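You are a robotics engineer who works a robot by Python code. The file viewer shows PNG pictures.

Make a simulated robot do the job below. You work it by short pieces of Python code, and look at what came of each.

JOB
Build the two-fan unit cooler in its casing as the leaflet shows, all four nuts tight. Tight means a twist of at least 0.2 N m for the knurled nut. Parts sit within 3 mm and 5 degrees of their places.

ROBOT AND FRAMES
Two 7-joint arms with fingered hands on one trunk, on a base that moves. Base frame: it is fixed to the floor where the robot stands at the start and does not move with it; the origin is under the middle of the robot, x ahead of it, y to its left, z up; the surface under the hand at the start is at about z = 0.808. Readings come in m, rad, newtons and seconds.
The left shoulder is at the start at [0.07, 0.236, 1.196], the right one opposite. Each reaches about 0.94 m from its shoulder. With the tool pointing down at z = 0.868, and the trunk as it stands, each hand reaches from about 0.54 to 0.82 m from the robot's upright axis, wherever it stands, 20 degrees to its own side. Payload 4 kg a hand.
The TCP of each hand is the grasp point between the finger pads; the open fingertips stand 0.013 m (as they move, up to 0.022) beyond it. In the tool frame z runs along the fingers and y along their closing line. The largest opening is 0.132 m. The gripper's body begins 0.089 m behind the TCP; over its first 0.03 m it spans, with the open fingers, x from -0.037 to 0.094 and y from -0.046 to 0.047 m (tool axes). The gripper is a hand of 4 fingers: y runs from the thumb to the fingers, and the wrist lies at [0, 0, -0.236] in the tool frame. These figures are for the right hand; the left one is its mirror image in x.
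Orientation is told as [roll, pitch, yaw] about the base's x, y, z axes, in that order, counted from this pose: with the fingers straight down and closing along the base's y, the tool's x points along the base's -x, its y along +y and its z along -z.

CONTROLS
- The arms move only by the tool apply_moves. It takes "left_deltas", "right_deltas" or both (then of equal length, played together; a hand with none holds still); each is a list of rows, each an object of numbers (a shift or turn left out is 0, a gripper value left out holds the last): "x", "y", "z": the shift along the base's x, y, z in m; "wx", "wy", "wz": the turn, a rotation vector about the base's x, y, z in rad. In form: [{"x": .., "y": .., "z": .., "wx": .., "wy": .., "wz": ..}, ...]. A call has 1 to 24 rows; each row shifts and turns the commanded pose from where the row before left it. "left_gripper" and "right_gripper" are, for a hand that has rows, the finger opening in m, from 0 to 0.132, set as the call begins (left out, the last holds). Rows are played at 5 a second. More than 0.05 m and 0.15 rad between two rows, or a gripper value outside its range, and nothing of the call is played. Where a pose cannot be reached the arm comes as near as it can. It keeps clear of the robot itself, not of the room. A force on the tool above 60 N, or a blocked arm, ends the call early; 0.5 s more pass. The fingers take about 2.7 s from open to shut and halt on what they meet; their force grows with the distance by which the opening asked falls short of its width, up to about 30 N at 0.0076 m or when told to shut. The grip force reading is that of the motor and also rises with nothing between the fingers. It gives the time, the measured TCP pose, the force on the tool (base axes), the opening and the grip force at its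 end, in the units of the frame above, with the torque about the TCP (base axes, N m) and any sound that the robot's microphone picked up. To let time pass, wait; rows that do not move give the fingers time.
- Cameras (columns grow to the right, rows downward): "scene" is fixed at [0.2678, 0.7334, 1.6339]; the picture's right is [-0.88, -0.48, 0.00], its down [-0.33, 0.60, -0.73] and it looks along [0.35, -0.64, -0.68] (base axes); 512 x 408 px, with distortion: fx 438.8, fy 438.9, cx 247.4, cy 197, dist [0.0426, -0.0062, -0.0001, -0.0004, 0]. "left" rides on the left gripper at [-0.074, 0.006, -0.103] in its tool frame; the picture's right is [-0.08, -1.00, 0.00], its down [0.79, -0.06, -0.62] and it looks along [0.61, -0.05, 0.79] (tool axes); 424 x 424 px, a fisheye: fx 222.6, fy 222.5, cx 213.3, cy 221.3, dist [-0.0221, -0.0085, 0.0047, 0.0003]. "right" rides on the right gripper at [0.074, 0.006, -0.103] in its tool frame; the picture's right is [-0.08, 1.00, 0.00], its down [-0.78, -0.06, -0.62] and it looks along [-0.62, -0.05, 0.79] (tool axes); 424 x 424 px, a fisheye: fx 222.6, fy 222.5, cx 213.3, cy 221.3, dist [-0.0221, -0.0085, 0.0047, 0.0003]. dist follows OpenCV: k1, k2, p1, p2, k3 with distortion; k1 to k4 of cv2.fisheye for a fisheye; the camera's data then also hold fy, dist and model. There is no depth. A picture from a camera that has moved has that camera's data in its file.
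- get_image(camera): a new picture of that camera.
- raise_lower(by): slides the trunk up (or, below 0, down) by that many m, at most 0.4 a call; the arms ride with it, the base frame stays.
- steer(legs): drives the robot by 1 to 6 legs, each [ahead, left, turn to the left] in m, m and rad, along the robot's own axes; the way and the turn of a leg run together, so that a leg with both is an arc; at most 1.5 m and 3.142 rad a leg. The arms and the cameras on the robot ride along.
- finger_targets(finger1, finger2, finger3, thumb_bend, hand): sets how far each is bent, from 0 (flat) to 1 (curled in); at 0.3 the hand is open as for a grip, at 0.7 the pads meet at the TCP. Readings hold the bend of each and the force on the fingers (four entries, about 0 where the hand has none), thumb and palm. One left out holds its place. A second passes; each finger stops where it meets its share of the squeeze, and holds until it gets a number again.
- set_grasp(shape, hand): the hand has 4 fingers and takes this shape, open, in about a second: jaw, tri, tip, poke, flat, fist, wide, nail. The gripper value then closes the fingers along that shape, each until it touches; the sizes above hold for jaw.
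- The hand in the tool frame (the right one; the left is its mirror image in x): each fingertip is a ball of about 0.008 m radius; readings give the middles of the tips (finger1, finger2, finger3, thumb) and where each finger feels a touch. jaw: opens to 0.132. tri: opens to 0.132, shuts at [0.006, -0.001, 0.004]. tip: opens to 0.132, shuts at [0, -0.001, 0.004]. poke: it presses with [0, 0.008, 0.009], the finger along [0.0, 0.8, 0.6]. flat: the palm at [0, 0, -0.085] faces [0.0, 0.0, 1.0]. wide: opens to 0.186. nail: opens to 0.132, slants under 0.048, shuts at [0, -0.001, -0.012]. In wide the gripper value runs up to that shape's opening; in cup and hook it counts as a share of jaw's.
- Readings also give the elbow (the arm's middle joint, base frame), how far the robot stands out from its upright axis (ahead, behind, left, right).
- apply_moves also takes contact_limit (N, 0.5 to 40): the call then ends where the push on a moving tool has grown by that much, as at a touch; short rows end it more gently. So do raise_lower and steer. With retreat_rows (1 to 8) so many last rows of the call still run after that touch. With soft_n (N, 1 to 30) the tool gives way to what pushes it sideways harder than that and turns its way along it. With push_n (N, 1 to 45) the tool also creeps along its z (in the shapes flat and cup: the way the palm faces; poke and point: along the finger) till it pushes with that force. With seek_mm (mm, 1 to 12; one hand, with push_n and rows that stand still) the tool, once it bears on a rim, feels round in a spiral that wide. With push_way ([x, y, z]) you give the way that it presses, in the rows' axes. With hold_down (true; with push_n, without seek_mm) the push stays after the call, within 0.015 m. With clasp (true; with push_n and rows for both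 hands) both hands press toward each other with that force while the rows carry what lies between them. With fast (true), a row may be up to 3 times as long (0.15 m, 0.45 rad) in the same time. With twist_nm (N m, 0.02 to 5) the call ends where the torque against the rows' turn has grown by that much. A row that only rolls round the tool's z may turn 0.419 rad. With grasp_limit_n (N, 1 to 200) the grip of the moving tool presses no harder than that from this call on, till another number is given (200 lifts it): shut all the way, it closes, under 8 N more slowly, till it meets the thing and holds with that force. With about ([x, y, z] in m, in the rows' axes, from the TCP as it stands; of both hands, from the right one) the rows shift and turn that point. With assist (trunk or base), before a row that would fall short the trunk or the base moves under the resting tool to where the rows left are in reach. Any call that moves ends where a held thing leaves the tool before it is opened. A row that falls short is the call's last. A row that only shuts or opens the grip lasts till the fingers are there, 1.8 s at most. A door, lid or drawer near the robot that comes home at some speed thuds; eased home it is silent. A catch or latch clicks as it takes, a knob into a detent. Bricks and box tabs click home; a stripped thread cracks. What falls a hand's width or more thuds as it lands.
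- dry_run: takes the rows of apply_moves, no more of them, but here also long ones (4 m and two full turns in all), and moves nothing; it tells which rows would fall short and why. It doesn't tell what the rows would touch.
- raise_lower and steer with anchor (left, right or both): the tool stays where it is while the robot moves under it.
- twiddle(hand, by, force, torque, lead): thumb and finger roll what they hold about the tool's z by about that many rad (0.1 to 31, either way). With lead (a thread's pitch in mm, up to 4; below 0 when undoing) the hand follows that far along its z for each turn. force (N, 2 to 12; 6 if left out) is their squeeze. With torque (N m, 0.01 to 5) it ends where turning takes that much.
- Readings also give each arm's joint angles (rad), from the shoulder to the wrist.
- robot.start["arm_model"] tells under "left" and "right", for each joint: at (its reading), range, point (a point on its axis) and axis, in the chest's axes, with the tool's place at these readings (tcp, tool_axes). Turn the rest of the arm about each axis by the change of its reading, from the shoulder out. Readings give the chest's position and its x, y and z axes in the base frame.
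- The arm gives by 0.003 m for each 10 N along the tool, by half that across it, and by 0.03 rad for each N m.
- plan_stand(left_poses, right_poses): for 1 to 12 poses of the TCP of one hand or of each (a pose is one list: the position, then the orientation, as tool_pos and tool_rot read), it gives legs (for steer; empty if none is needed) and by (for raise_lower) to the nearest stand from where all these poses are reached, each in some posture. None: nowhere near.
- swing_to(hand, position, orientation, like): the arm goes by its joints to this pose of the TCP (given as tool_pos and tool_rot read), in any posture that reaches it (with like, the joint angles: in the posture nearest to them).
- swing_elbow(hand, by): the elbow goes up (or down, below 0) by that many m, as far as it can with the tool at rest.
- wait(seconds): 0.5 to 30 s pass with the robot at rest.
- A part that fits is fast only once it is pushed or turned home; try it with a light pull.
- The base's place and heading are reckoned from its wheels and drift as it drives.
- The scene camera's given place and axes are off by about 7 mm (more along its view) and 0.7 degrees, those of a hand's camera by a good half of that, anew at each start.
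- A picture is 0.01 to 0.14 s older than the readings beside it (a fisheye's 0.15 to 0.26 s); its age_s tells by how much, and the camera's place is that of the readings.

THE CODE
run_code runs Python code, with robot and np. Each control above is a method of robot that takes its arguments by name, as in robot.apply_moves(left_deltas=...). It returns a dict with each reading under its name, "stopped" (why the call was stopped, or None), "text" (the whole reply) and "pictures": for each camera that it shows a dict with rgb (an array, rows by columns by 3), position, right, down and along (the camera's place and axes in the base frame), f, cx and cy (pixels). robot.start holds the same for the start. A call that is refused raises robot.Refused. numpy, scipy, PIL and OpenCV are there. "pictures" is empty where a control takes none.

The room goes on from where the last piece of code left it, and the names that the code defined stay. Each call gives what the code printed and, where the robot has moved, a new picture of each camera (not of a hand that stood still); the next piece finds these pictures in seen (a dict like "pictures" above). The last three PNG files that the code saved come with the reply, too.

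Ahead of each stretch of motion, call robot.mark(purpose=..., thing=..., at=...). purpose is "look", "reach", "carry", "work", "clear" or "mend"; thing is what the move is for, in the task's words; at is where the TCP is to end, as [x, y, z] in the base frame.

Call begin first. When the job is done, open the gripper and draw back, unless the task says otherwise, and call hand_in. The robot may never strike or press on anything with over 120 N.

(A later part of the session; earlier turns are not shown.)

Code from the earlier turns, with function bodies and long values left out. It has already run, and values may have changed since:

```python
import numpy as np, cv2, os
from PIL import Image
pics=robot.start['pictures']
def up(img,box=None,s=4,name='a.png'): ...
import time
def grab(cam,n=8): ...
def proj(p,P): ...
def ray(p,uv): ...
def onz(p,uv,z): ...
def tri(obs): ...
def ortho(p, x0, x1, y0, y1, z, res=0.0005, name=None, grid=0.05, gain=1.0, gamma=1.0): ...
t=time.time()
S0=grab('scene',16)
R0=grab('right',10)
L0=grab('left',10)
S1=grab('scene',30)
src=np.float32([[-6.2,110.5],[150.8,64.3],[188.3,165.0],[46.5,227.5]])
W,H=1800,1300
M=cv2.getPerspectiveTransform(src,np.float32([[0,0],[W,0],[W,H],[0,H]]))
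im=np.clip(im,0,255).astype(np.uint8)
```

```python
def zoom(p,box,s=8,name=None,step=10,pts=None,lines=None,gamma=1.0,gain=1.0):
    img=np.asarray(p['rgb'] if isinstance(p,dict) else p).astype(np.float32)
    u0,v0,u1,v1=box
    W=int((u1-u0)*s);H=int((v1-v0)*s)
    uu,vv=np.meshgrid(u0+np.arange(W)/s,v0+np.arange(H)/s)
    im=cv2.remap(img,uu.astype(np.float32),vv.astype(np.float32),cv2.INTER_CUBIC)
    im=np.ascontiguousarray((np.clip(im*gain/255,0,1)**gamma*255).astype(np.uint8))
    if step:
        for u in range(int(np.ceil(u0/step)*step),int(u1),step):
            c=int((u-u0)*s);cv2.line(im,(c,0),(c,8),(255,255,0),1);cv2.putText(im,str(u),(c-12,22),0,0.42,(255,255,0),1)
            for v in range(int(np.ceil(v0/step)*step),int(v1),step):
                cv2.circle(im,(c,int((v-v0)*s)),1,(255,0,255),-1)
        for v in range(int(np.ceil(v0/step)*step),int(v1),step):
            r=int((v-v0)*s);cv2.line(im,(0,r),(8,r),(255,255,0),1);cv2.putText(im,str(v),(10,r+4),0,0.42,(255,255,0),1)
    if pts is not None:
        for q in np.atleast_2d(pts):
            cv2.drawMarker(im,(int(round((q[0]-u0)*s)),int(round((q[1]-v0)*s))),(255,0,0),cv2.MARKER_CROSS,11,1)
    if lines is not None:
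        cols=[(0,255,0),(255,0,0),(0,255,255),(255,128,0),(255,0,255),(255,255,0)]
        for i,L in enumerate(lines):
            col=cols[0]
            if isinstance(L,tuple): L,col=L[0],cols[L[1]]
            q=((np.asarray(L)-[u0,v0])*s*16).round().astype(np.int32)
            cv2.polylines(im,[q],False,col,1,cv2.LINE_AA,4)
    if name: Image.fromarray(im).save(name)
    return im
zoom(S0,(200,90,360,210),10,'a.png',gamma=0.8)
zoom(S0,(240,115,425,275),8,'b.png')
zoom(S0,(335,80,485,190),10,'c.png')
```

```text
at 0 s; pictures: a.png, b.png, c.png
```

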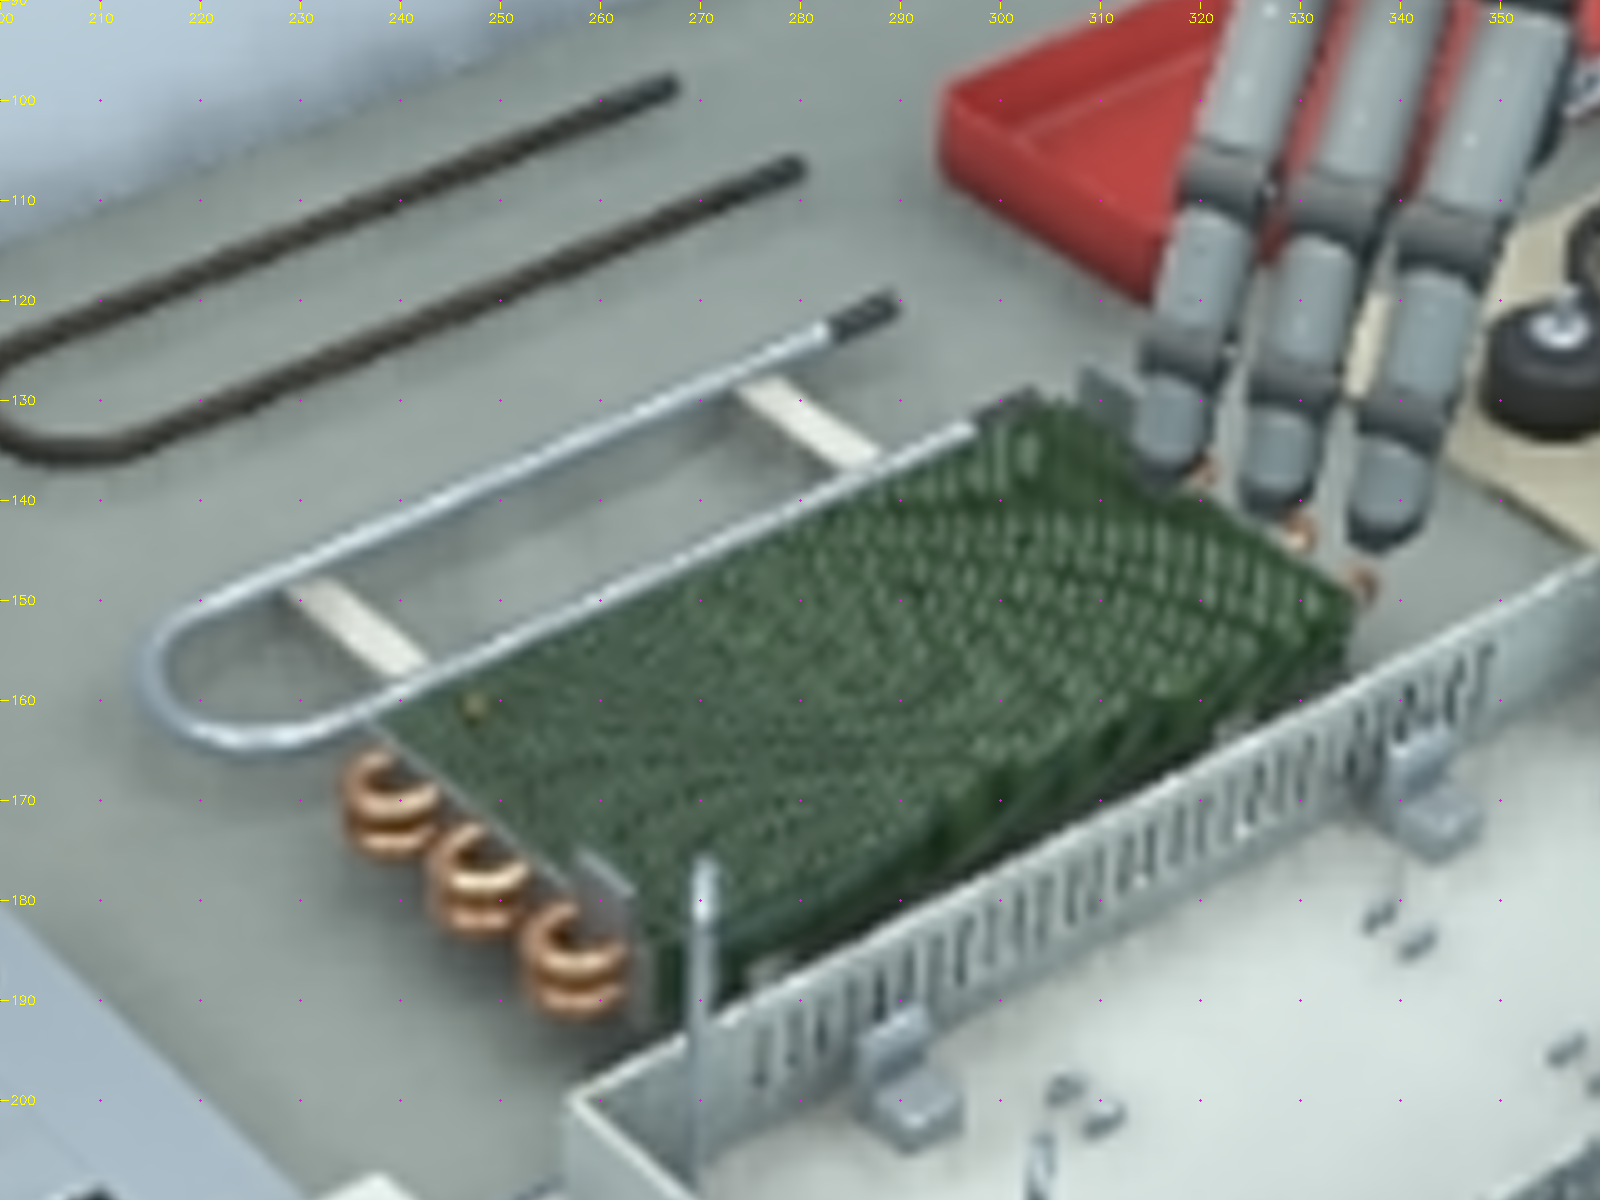

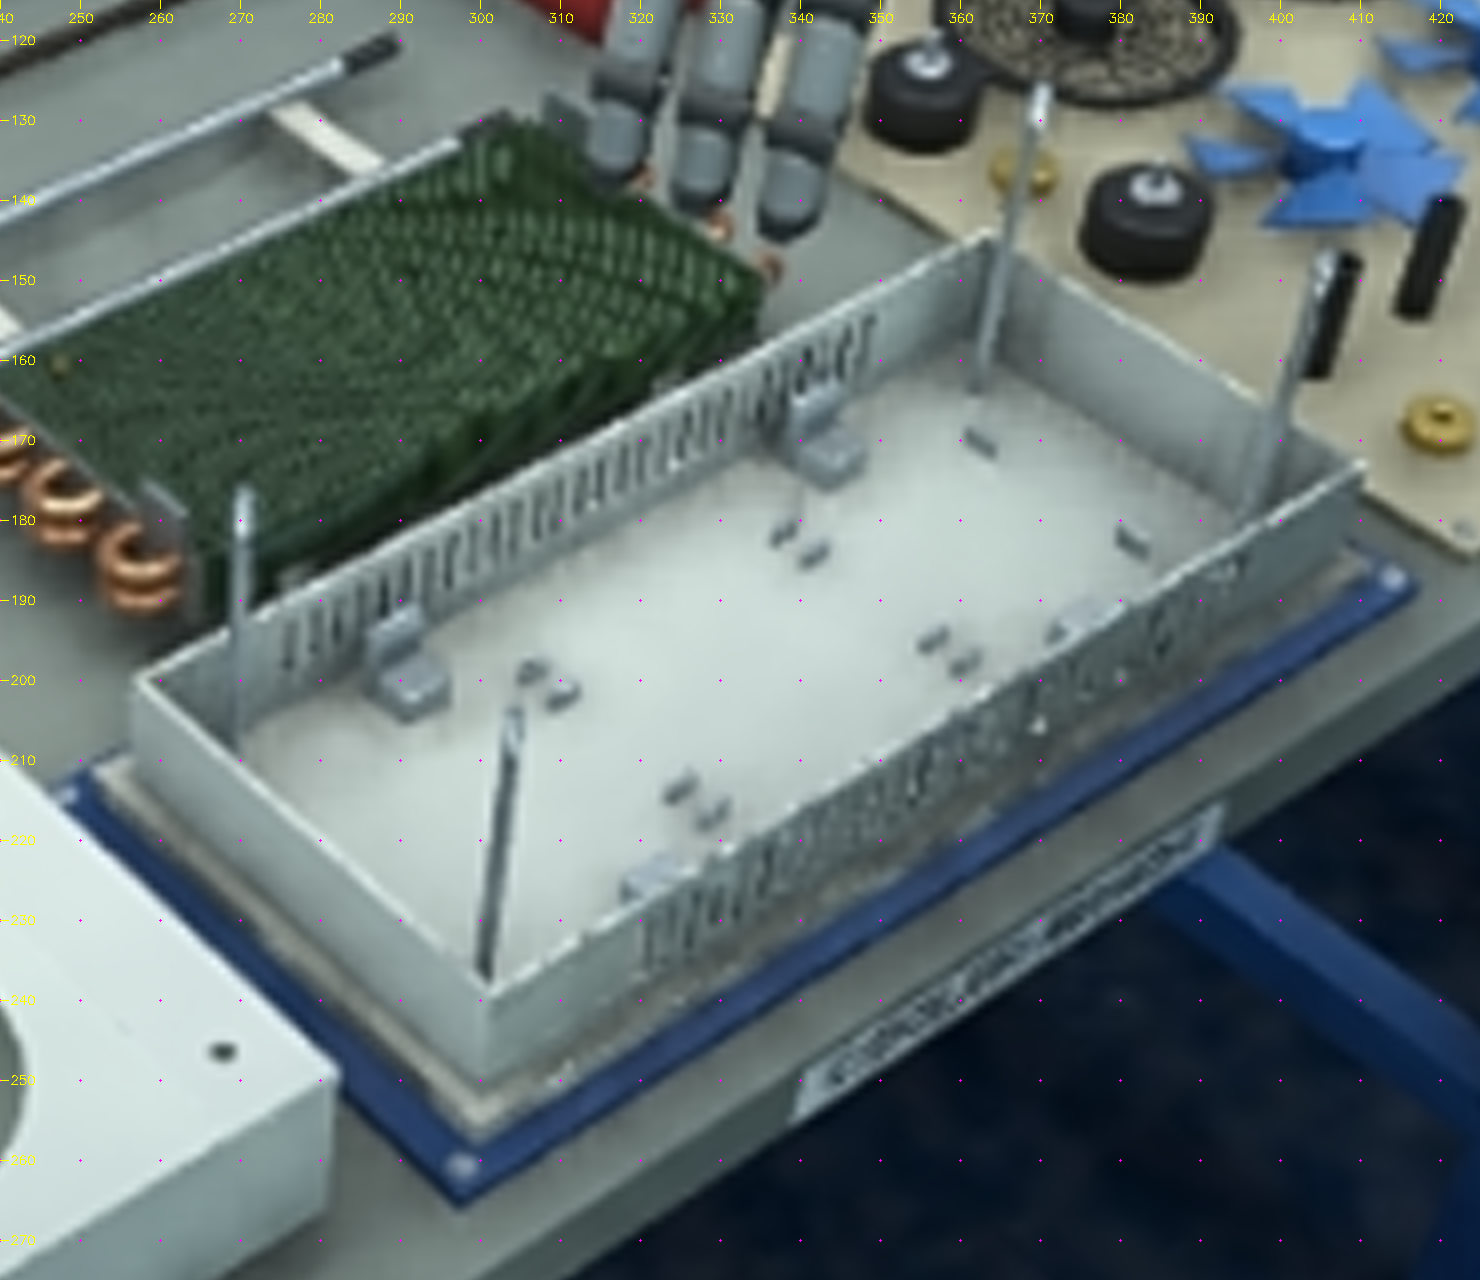

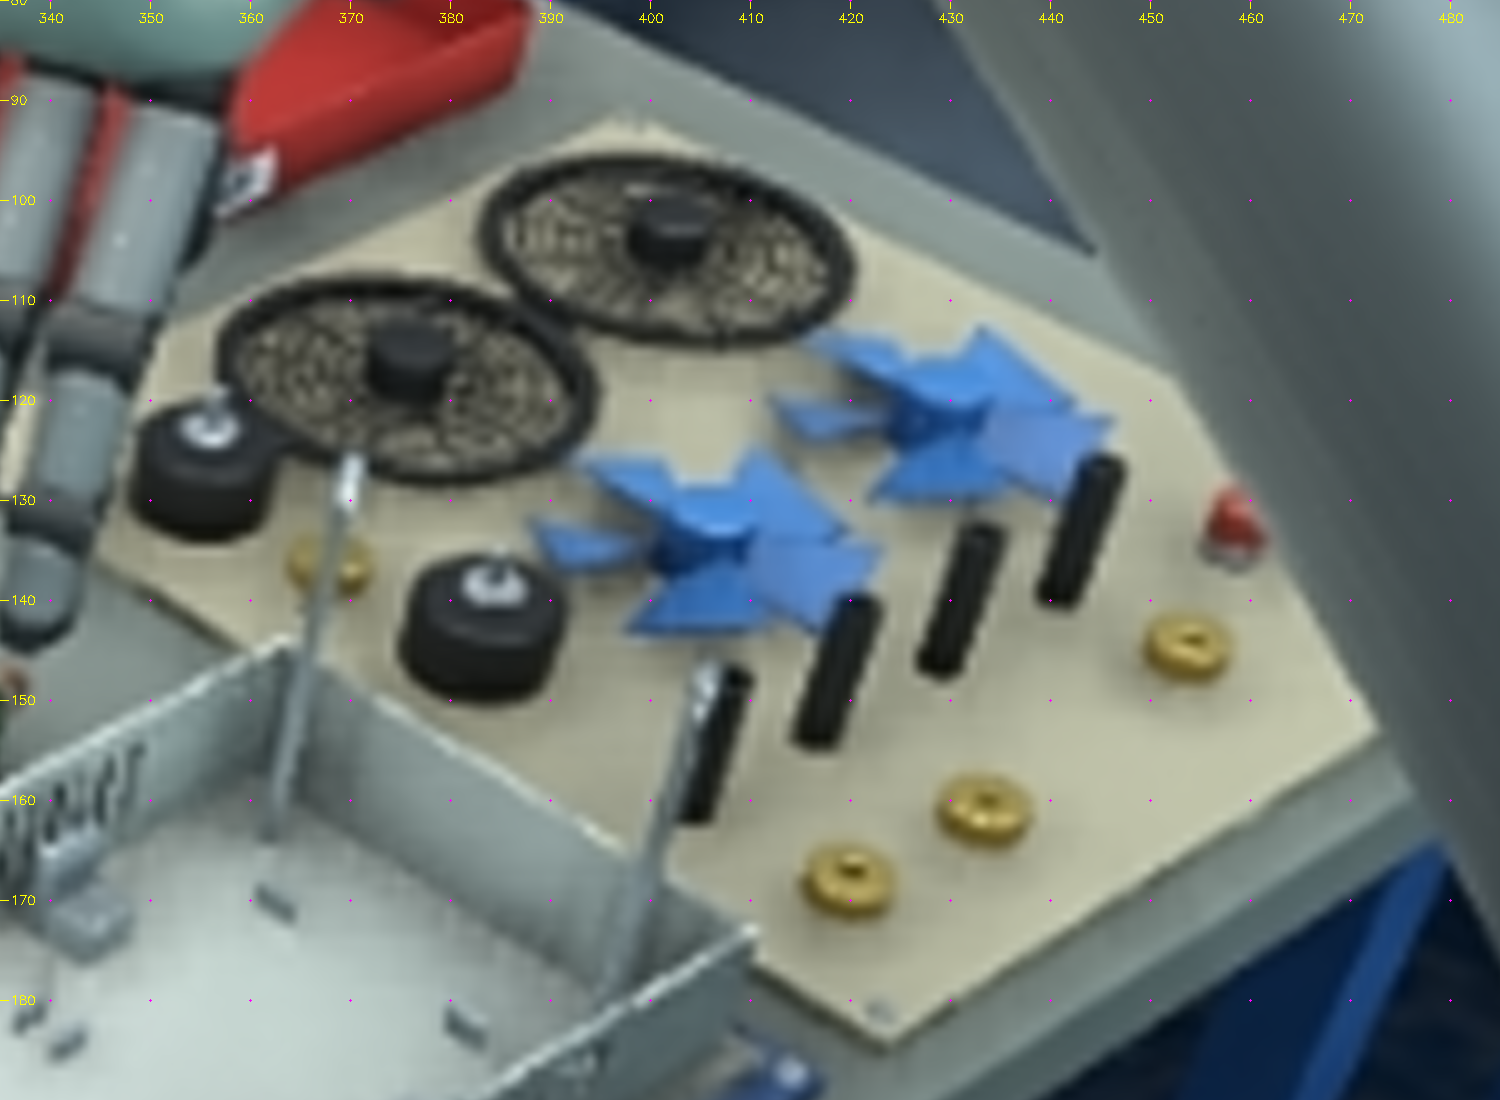

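```python
zoom(L0,(115,0,265,150),10,'a.png')
zoom(L0,(250,40,424,265),7,'b.png')
zoom(R0,(240,50,424,310),6,'c.png')
```

```text
at 0 s; pictures: a.png, b.png, c.png
```

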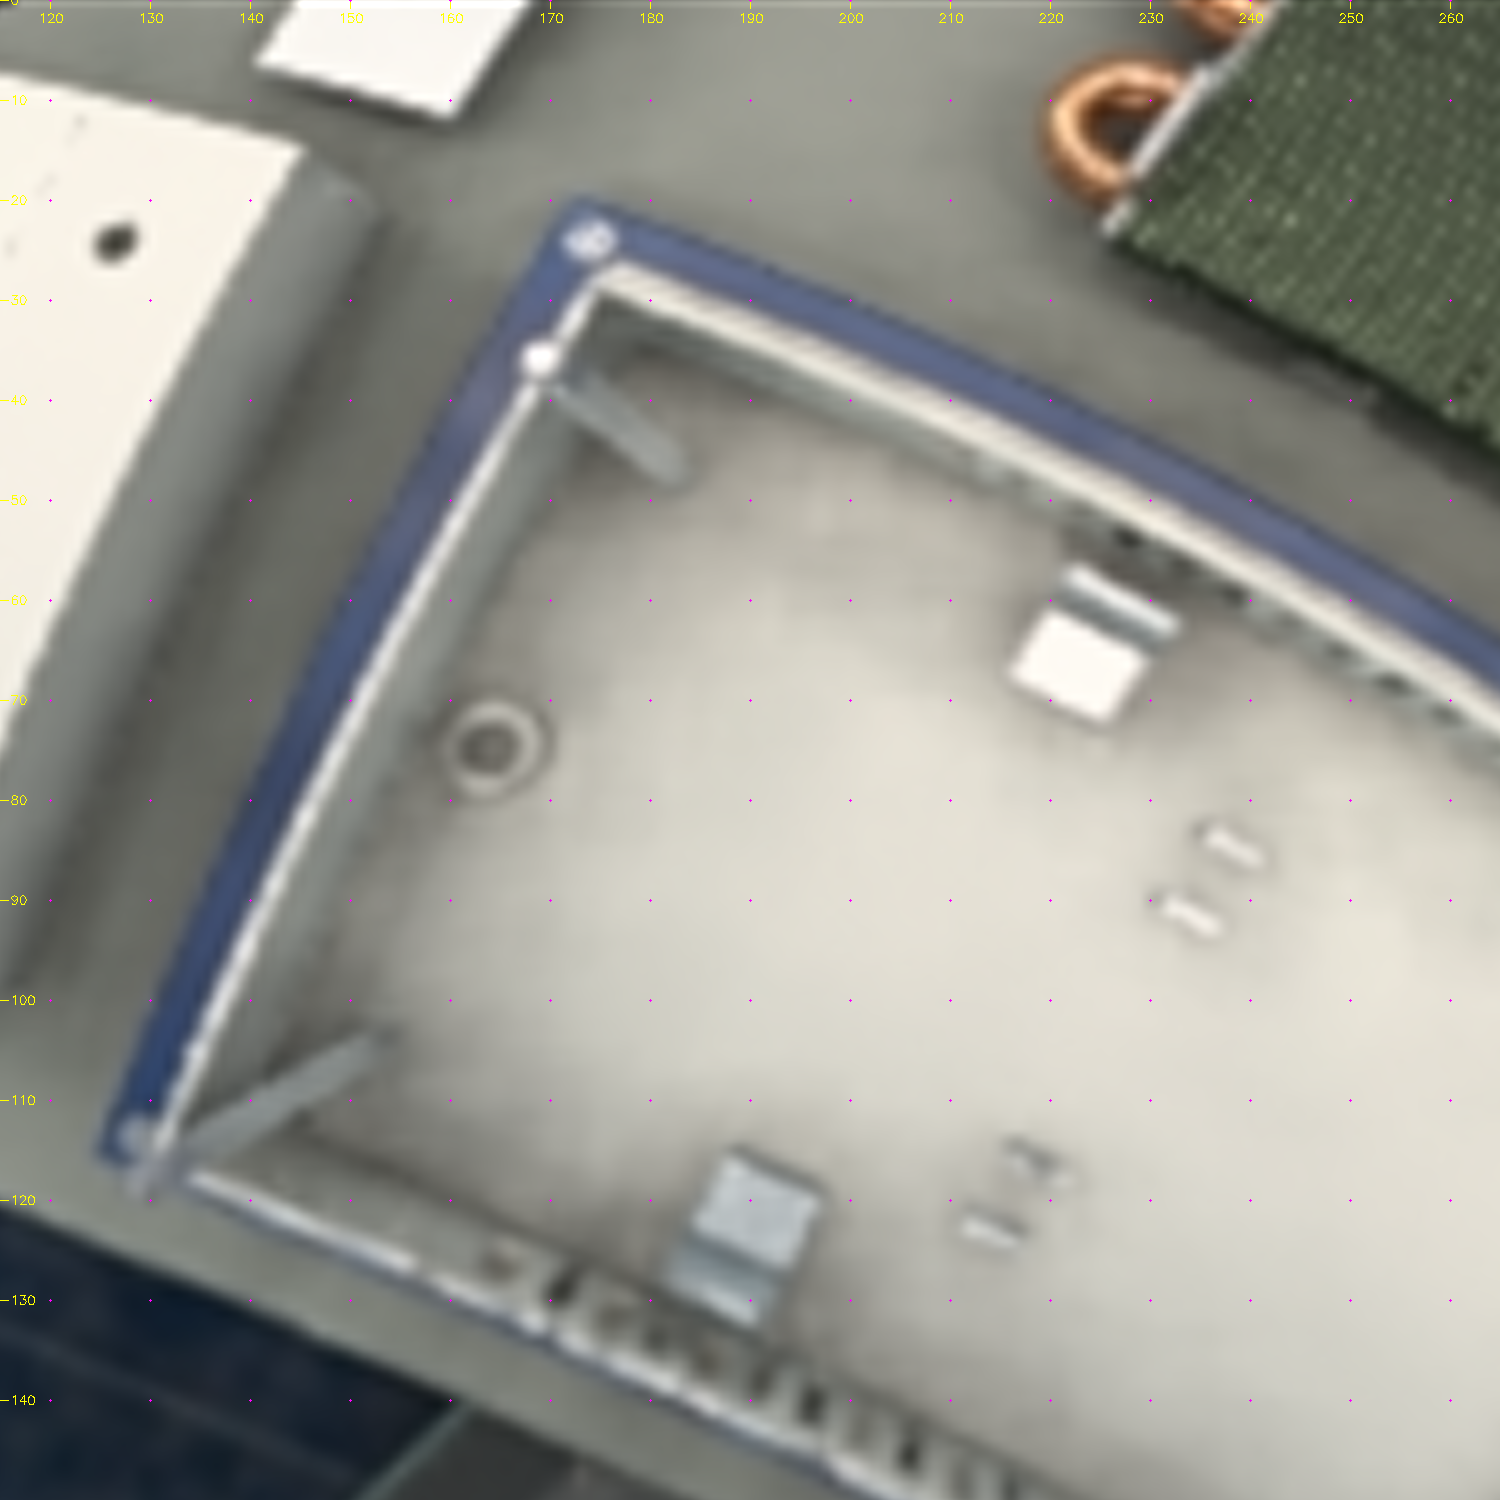

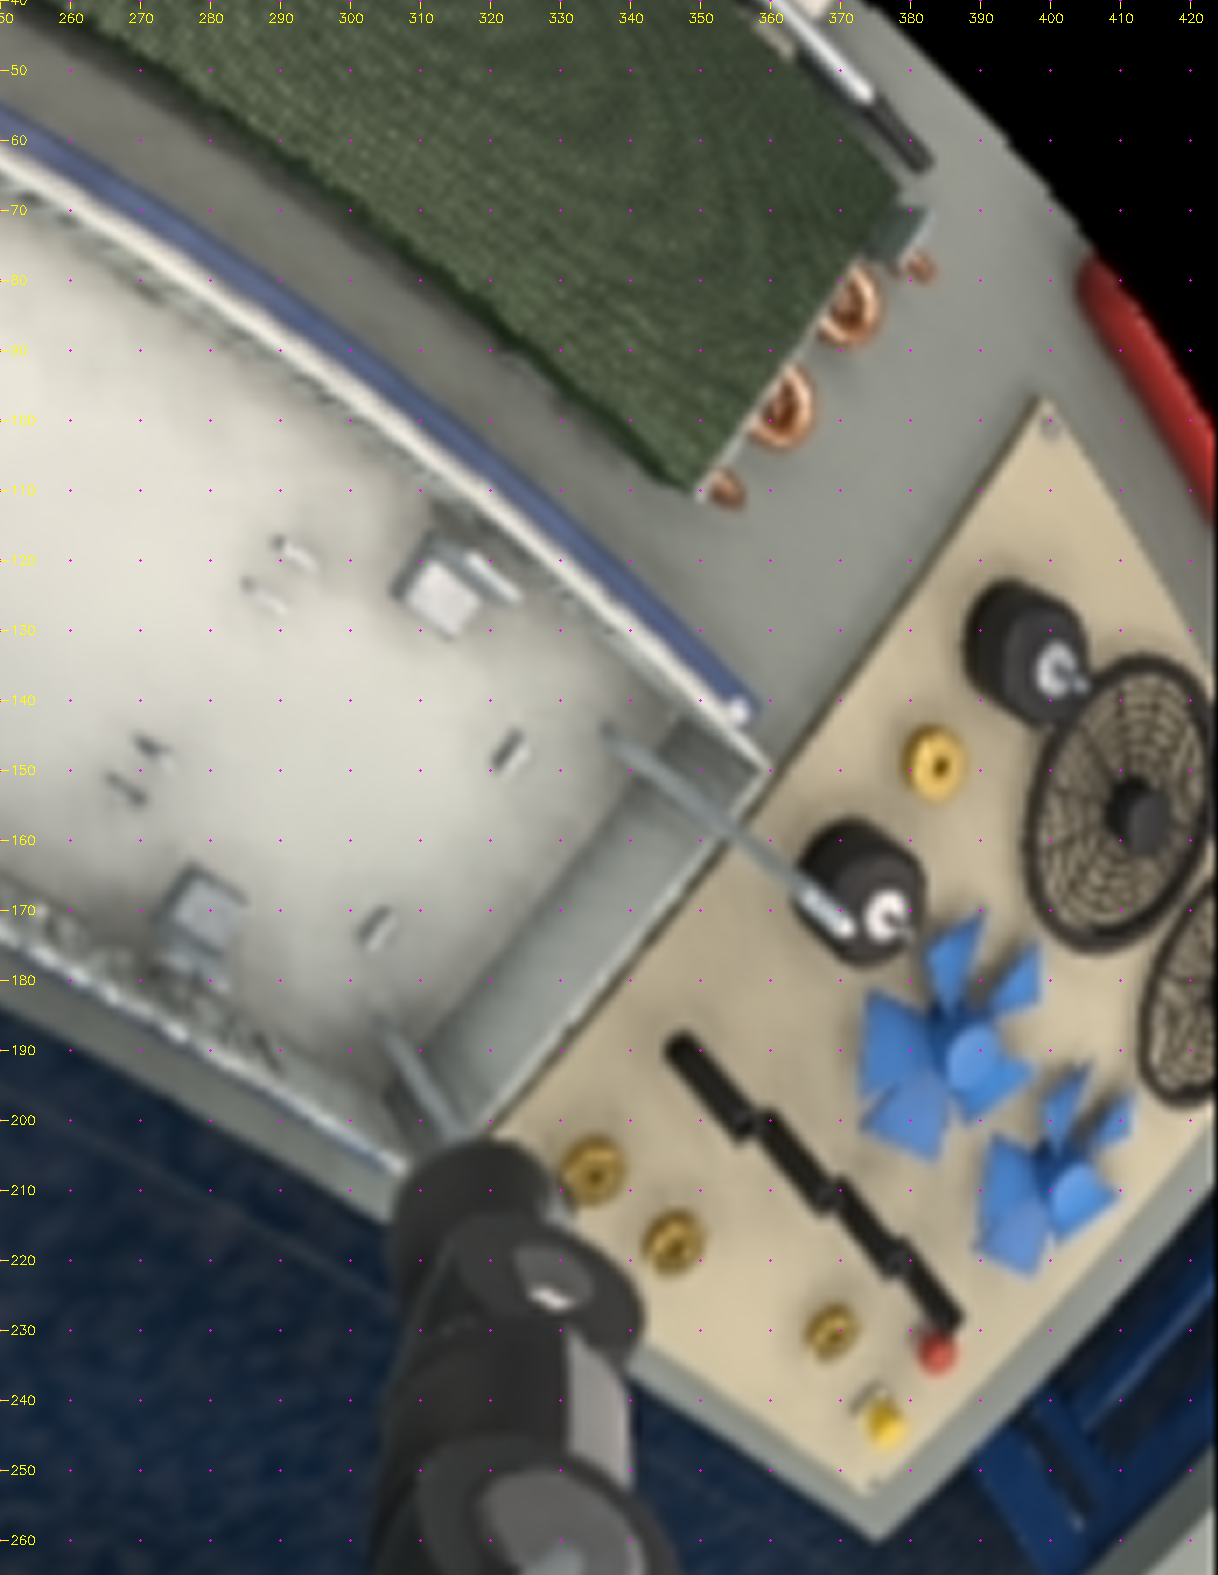

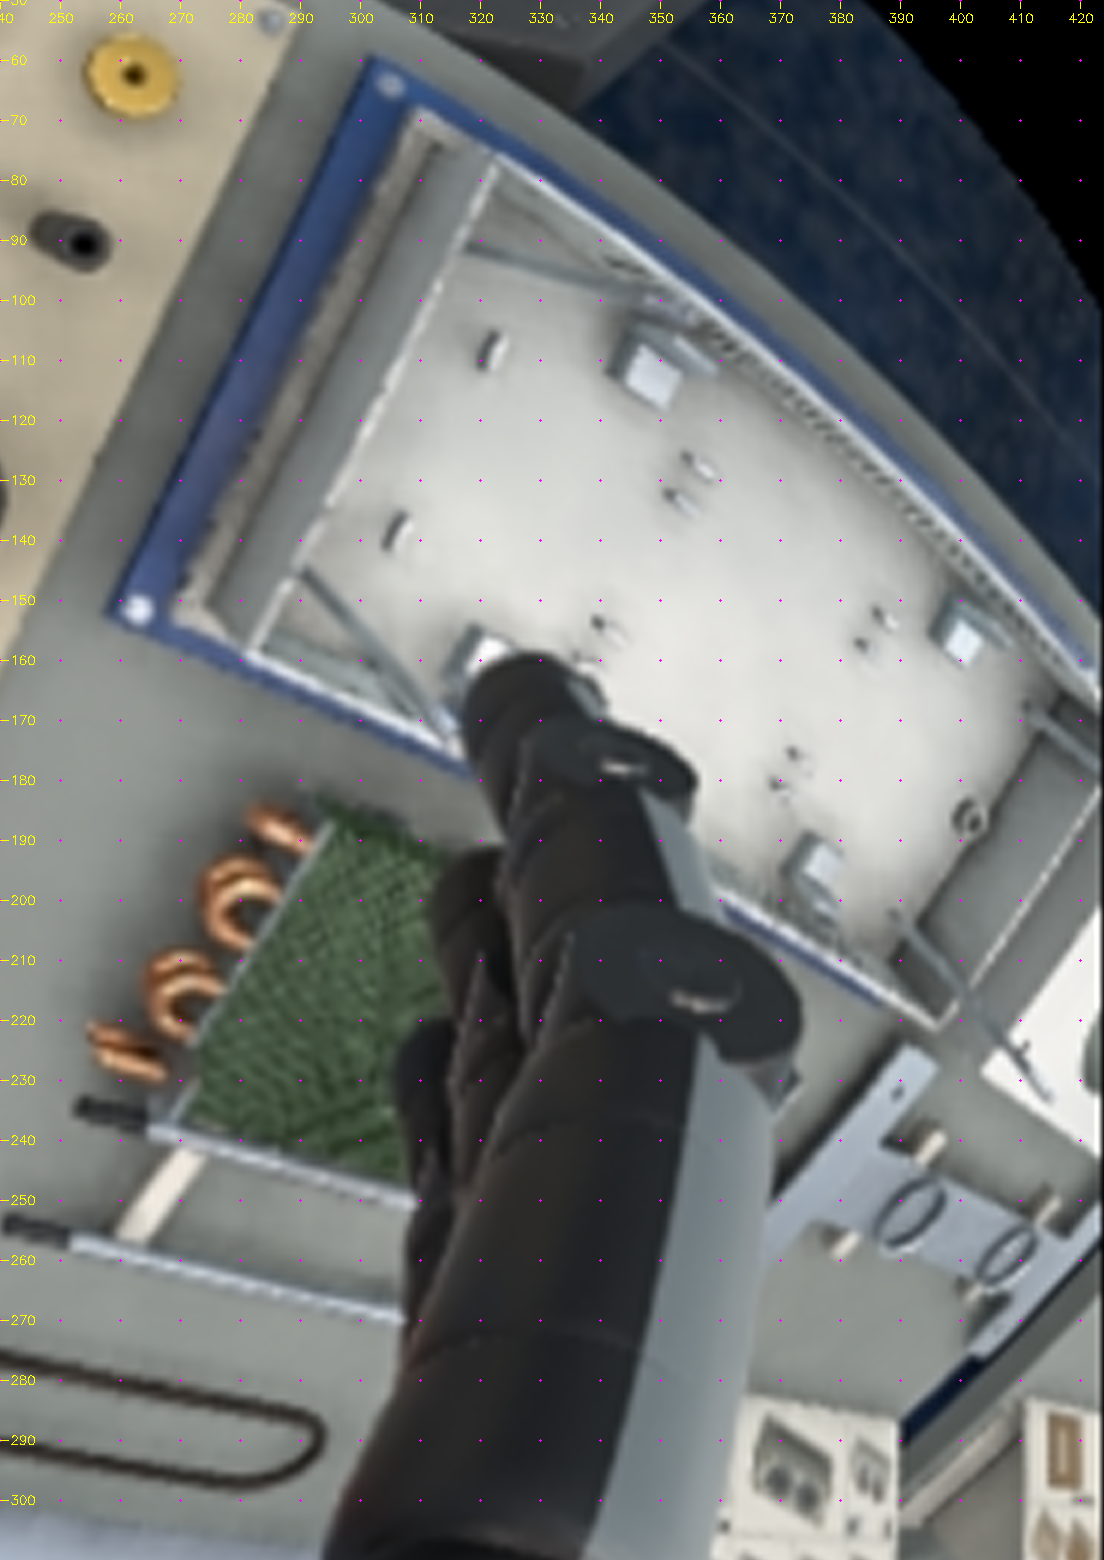

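```python
zoom(R0,(60,0,300,225),6,'a.png')
zoom(S0,(50,170,290,375),6,'b.png')
zoom(L0,(20,0,180,130),8,'c.png')
```

```text
at 0 s; pictures: a.png, b.png, c.png
```

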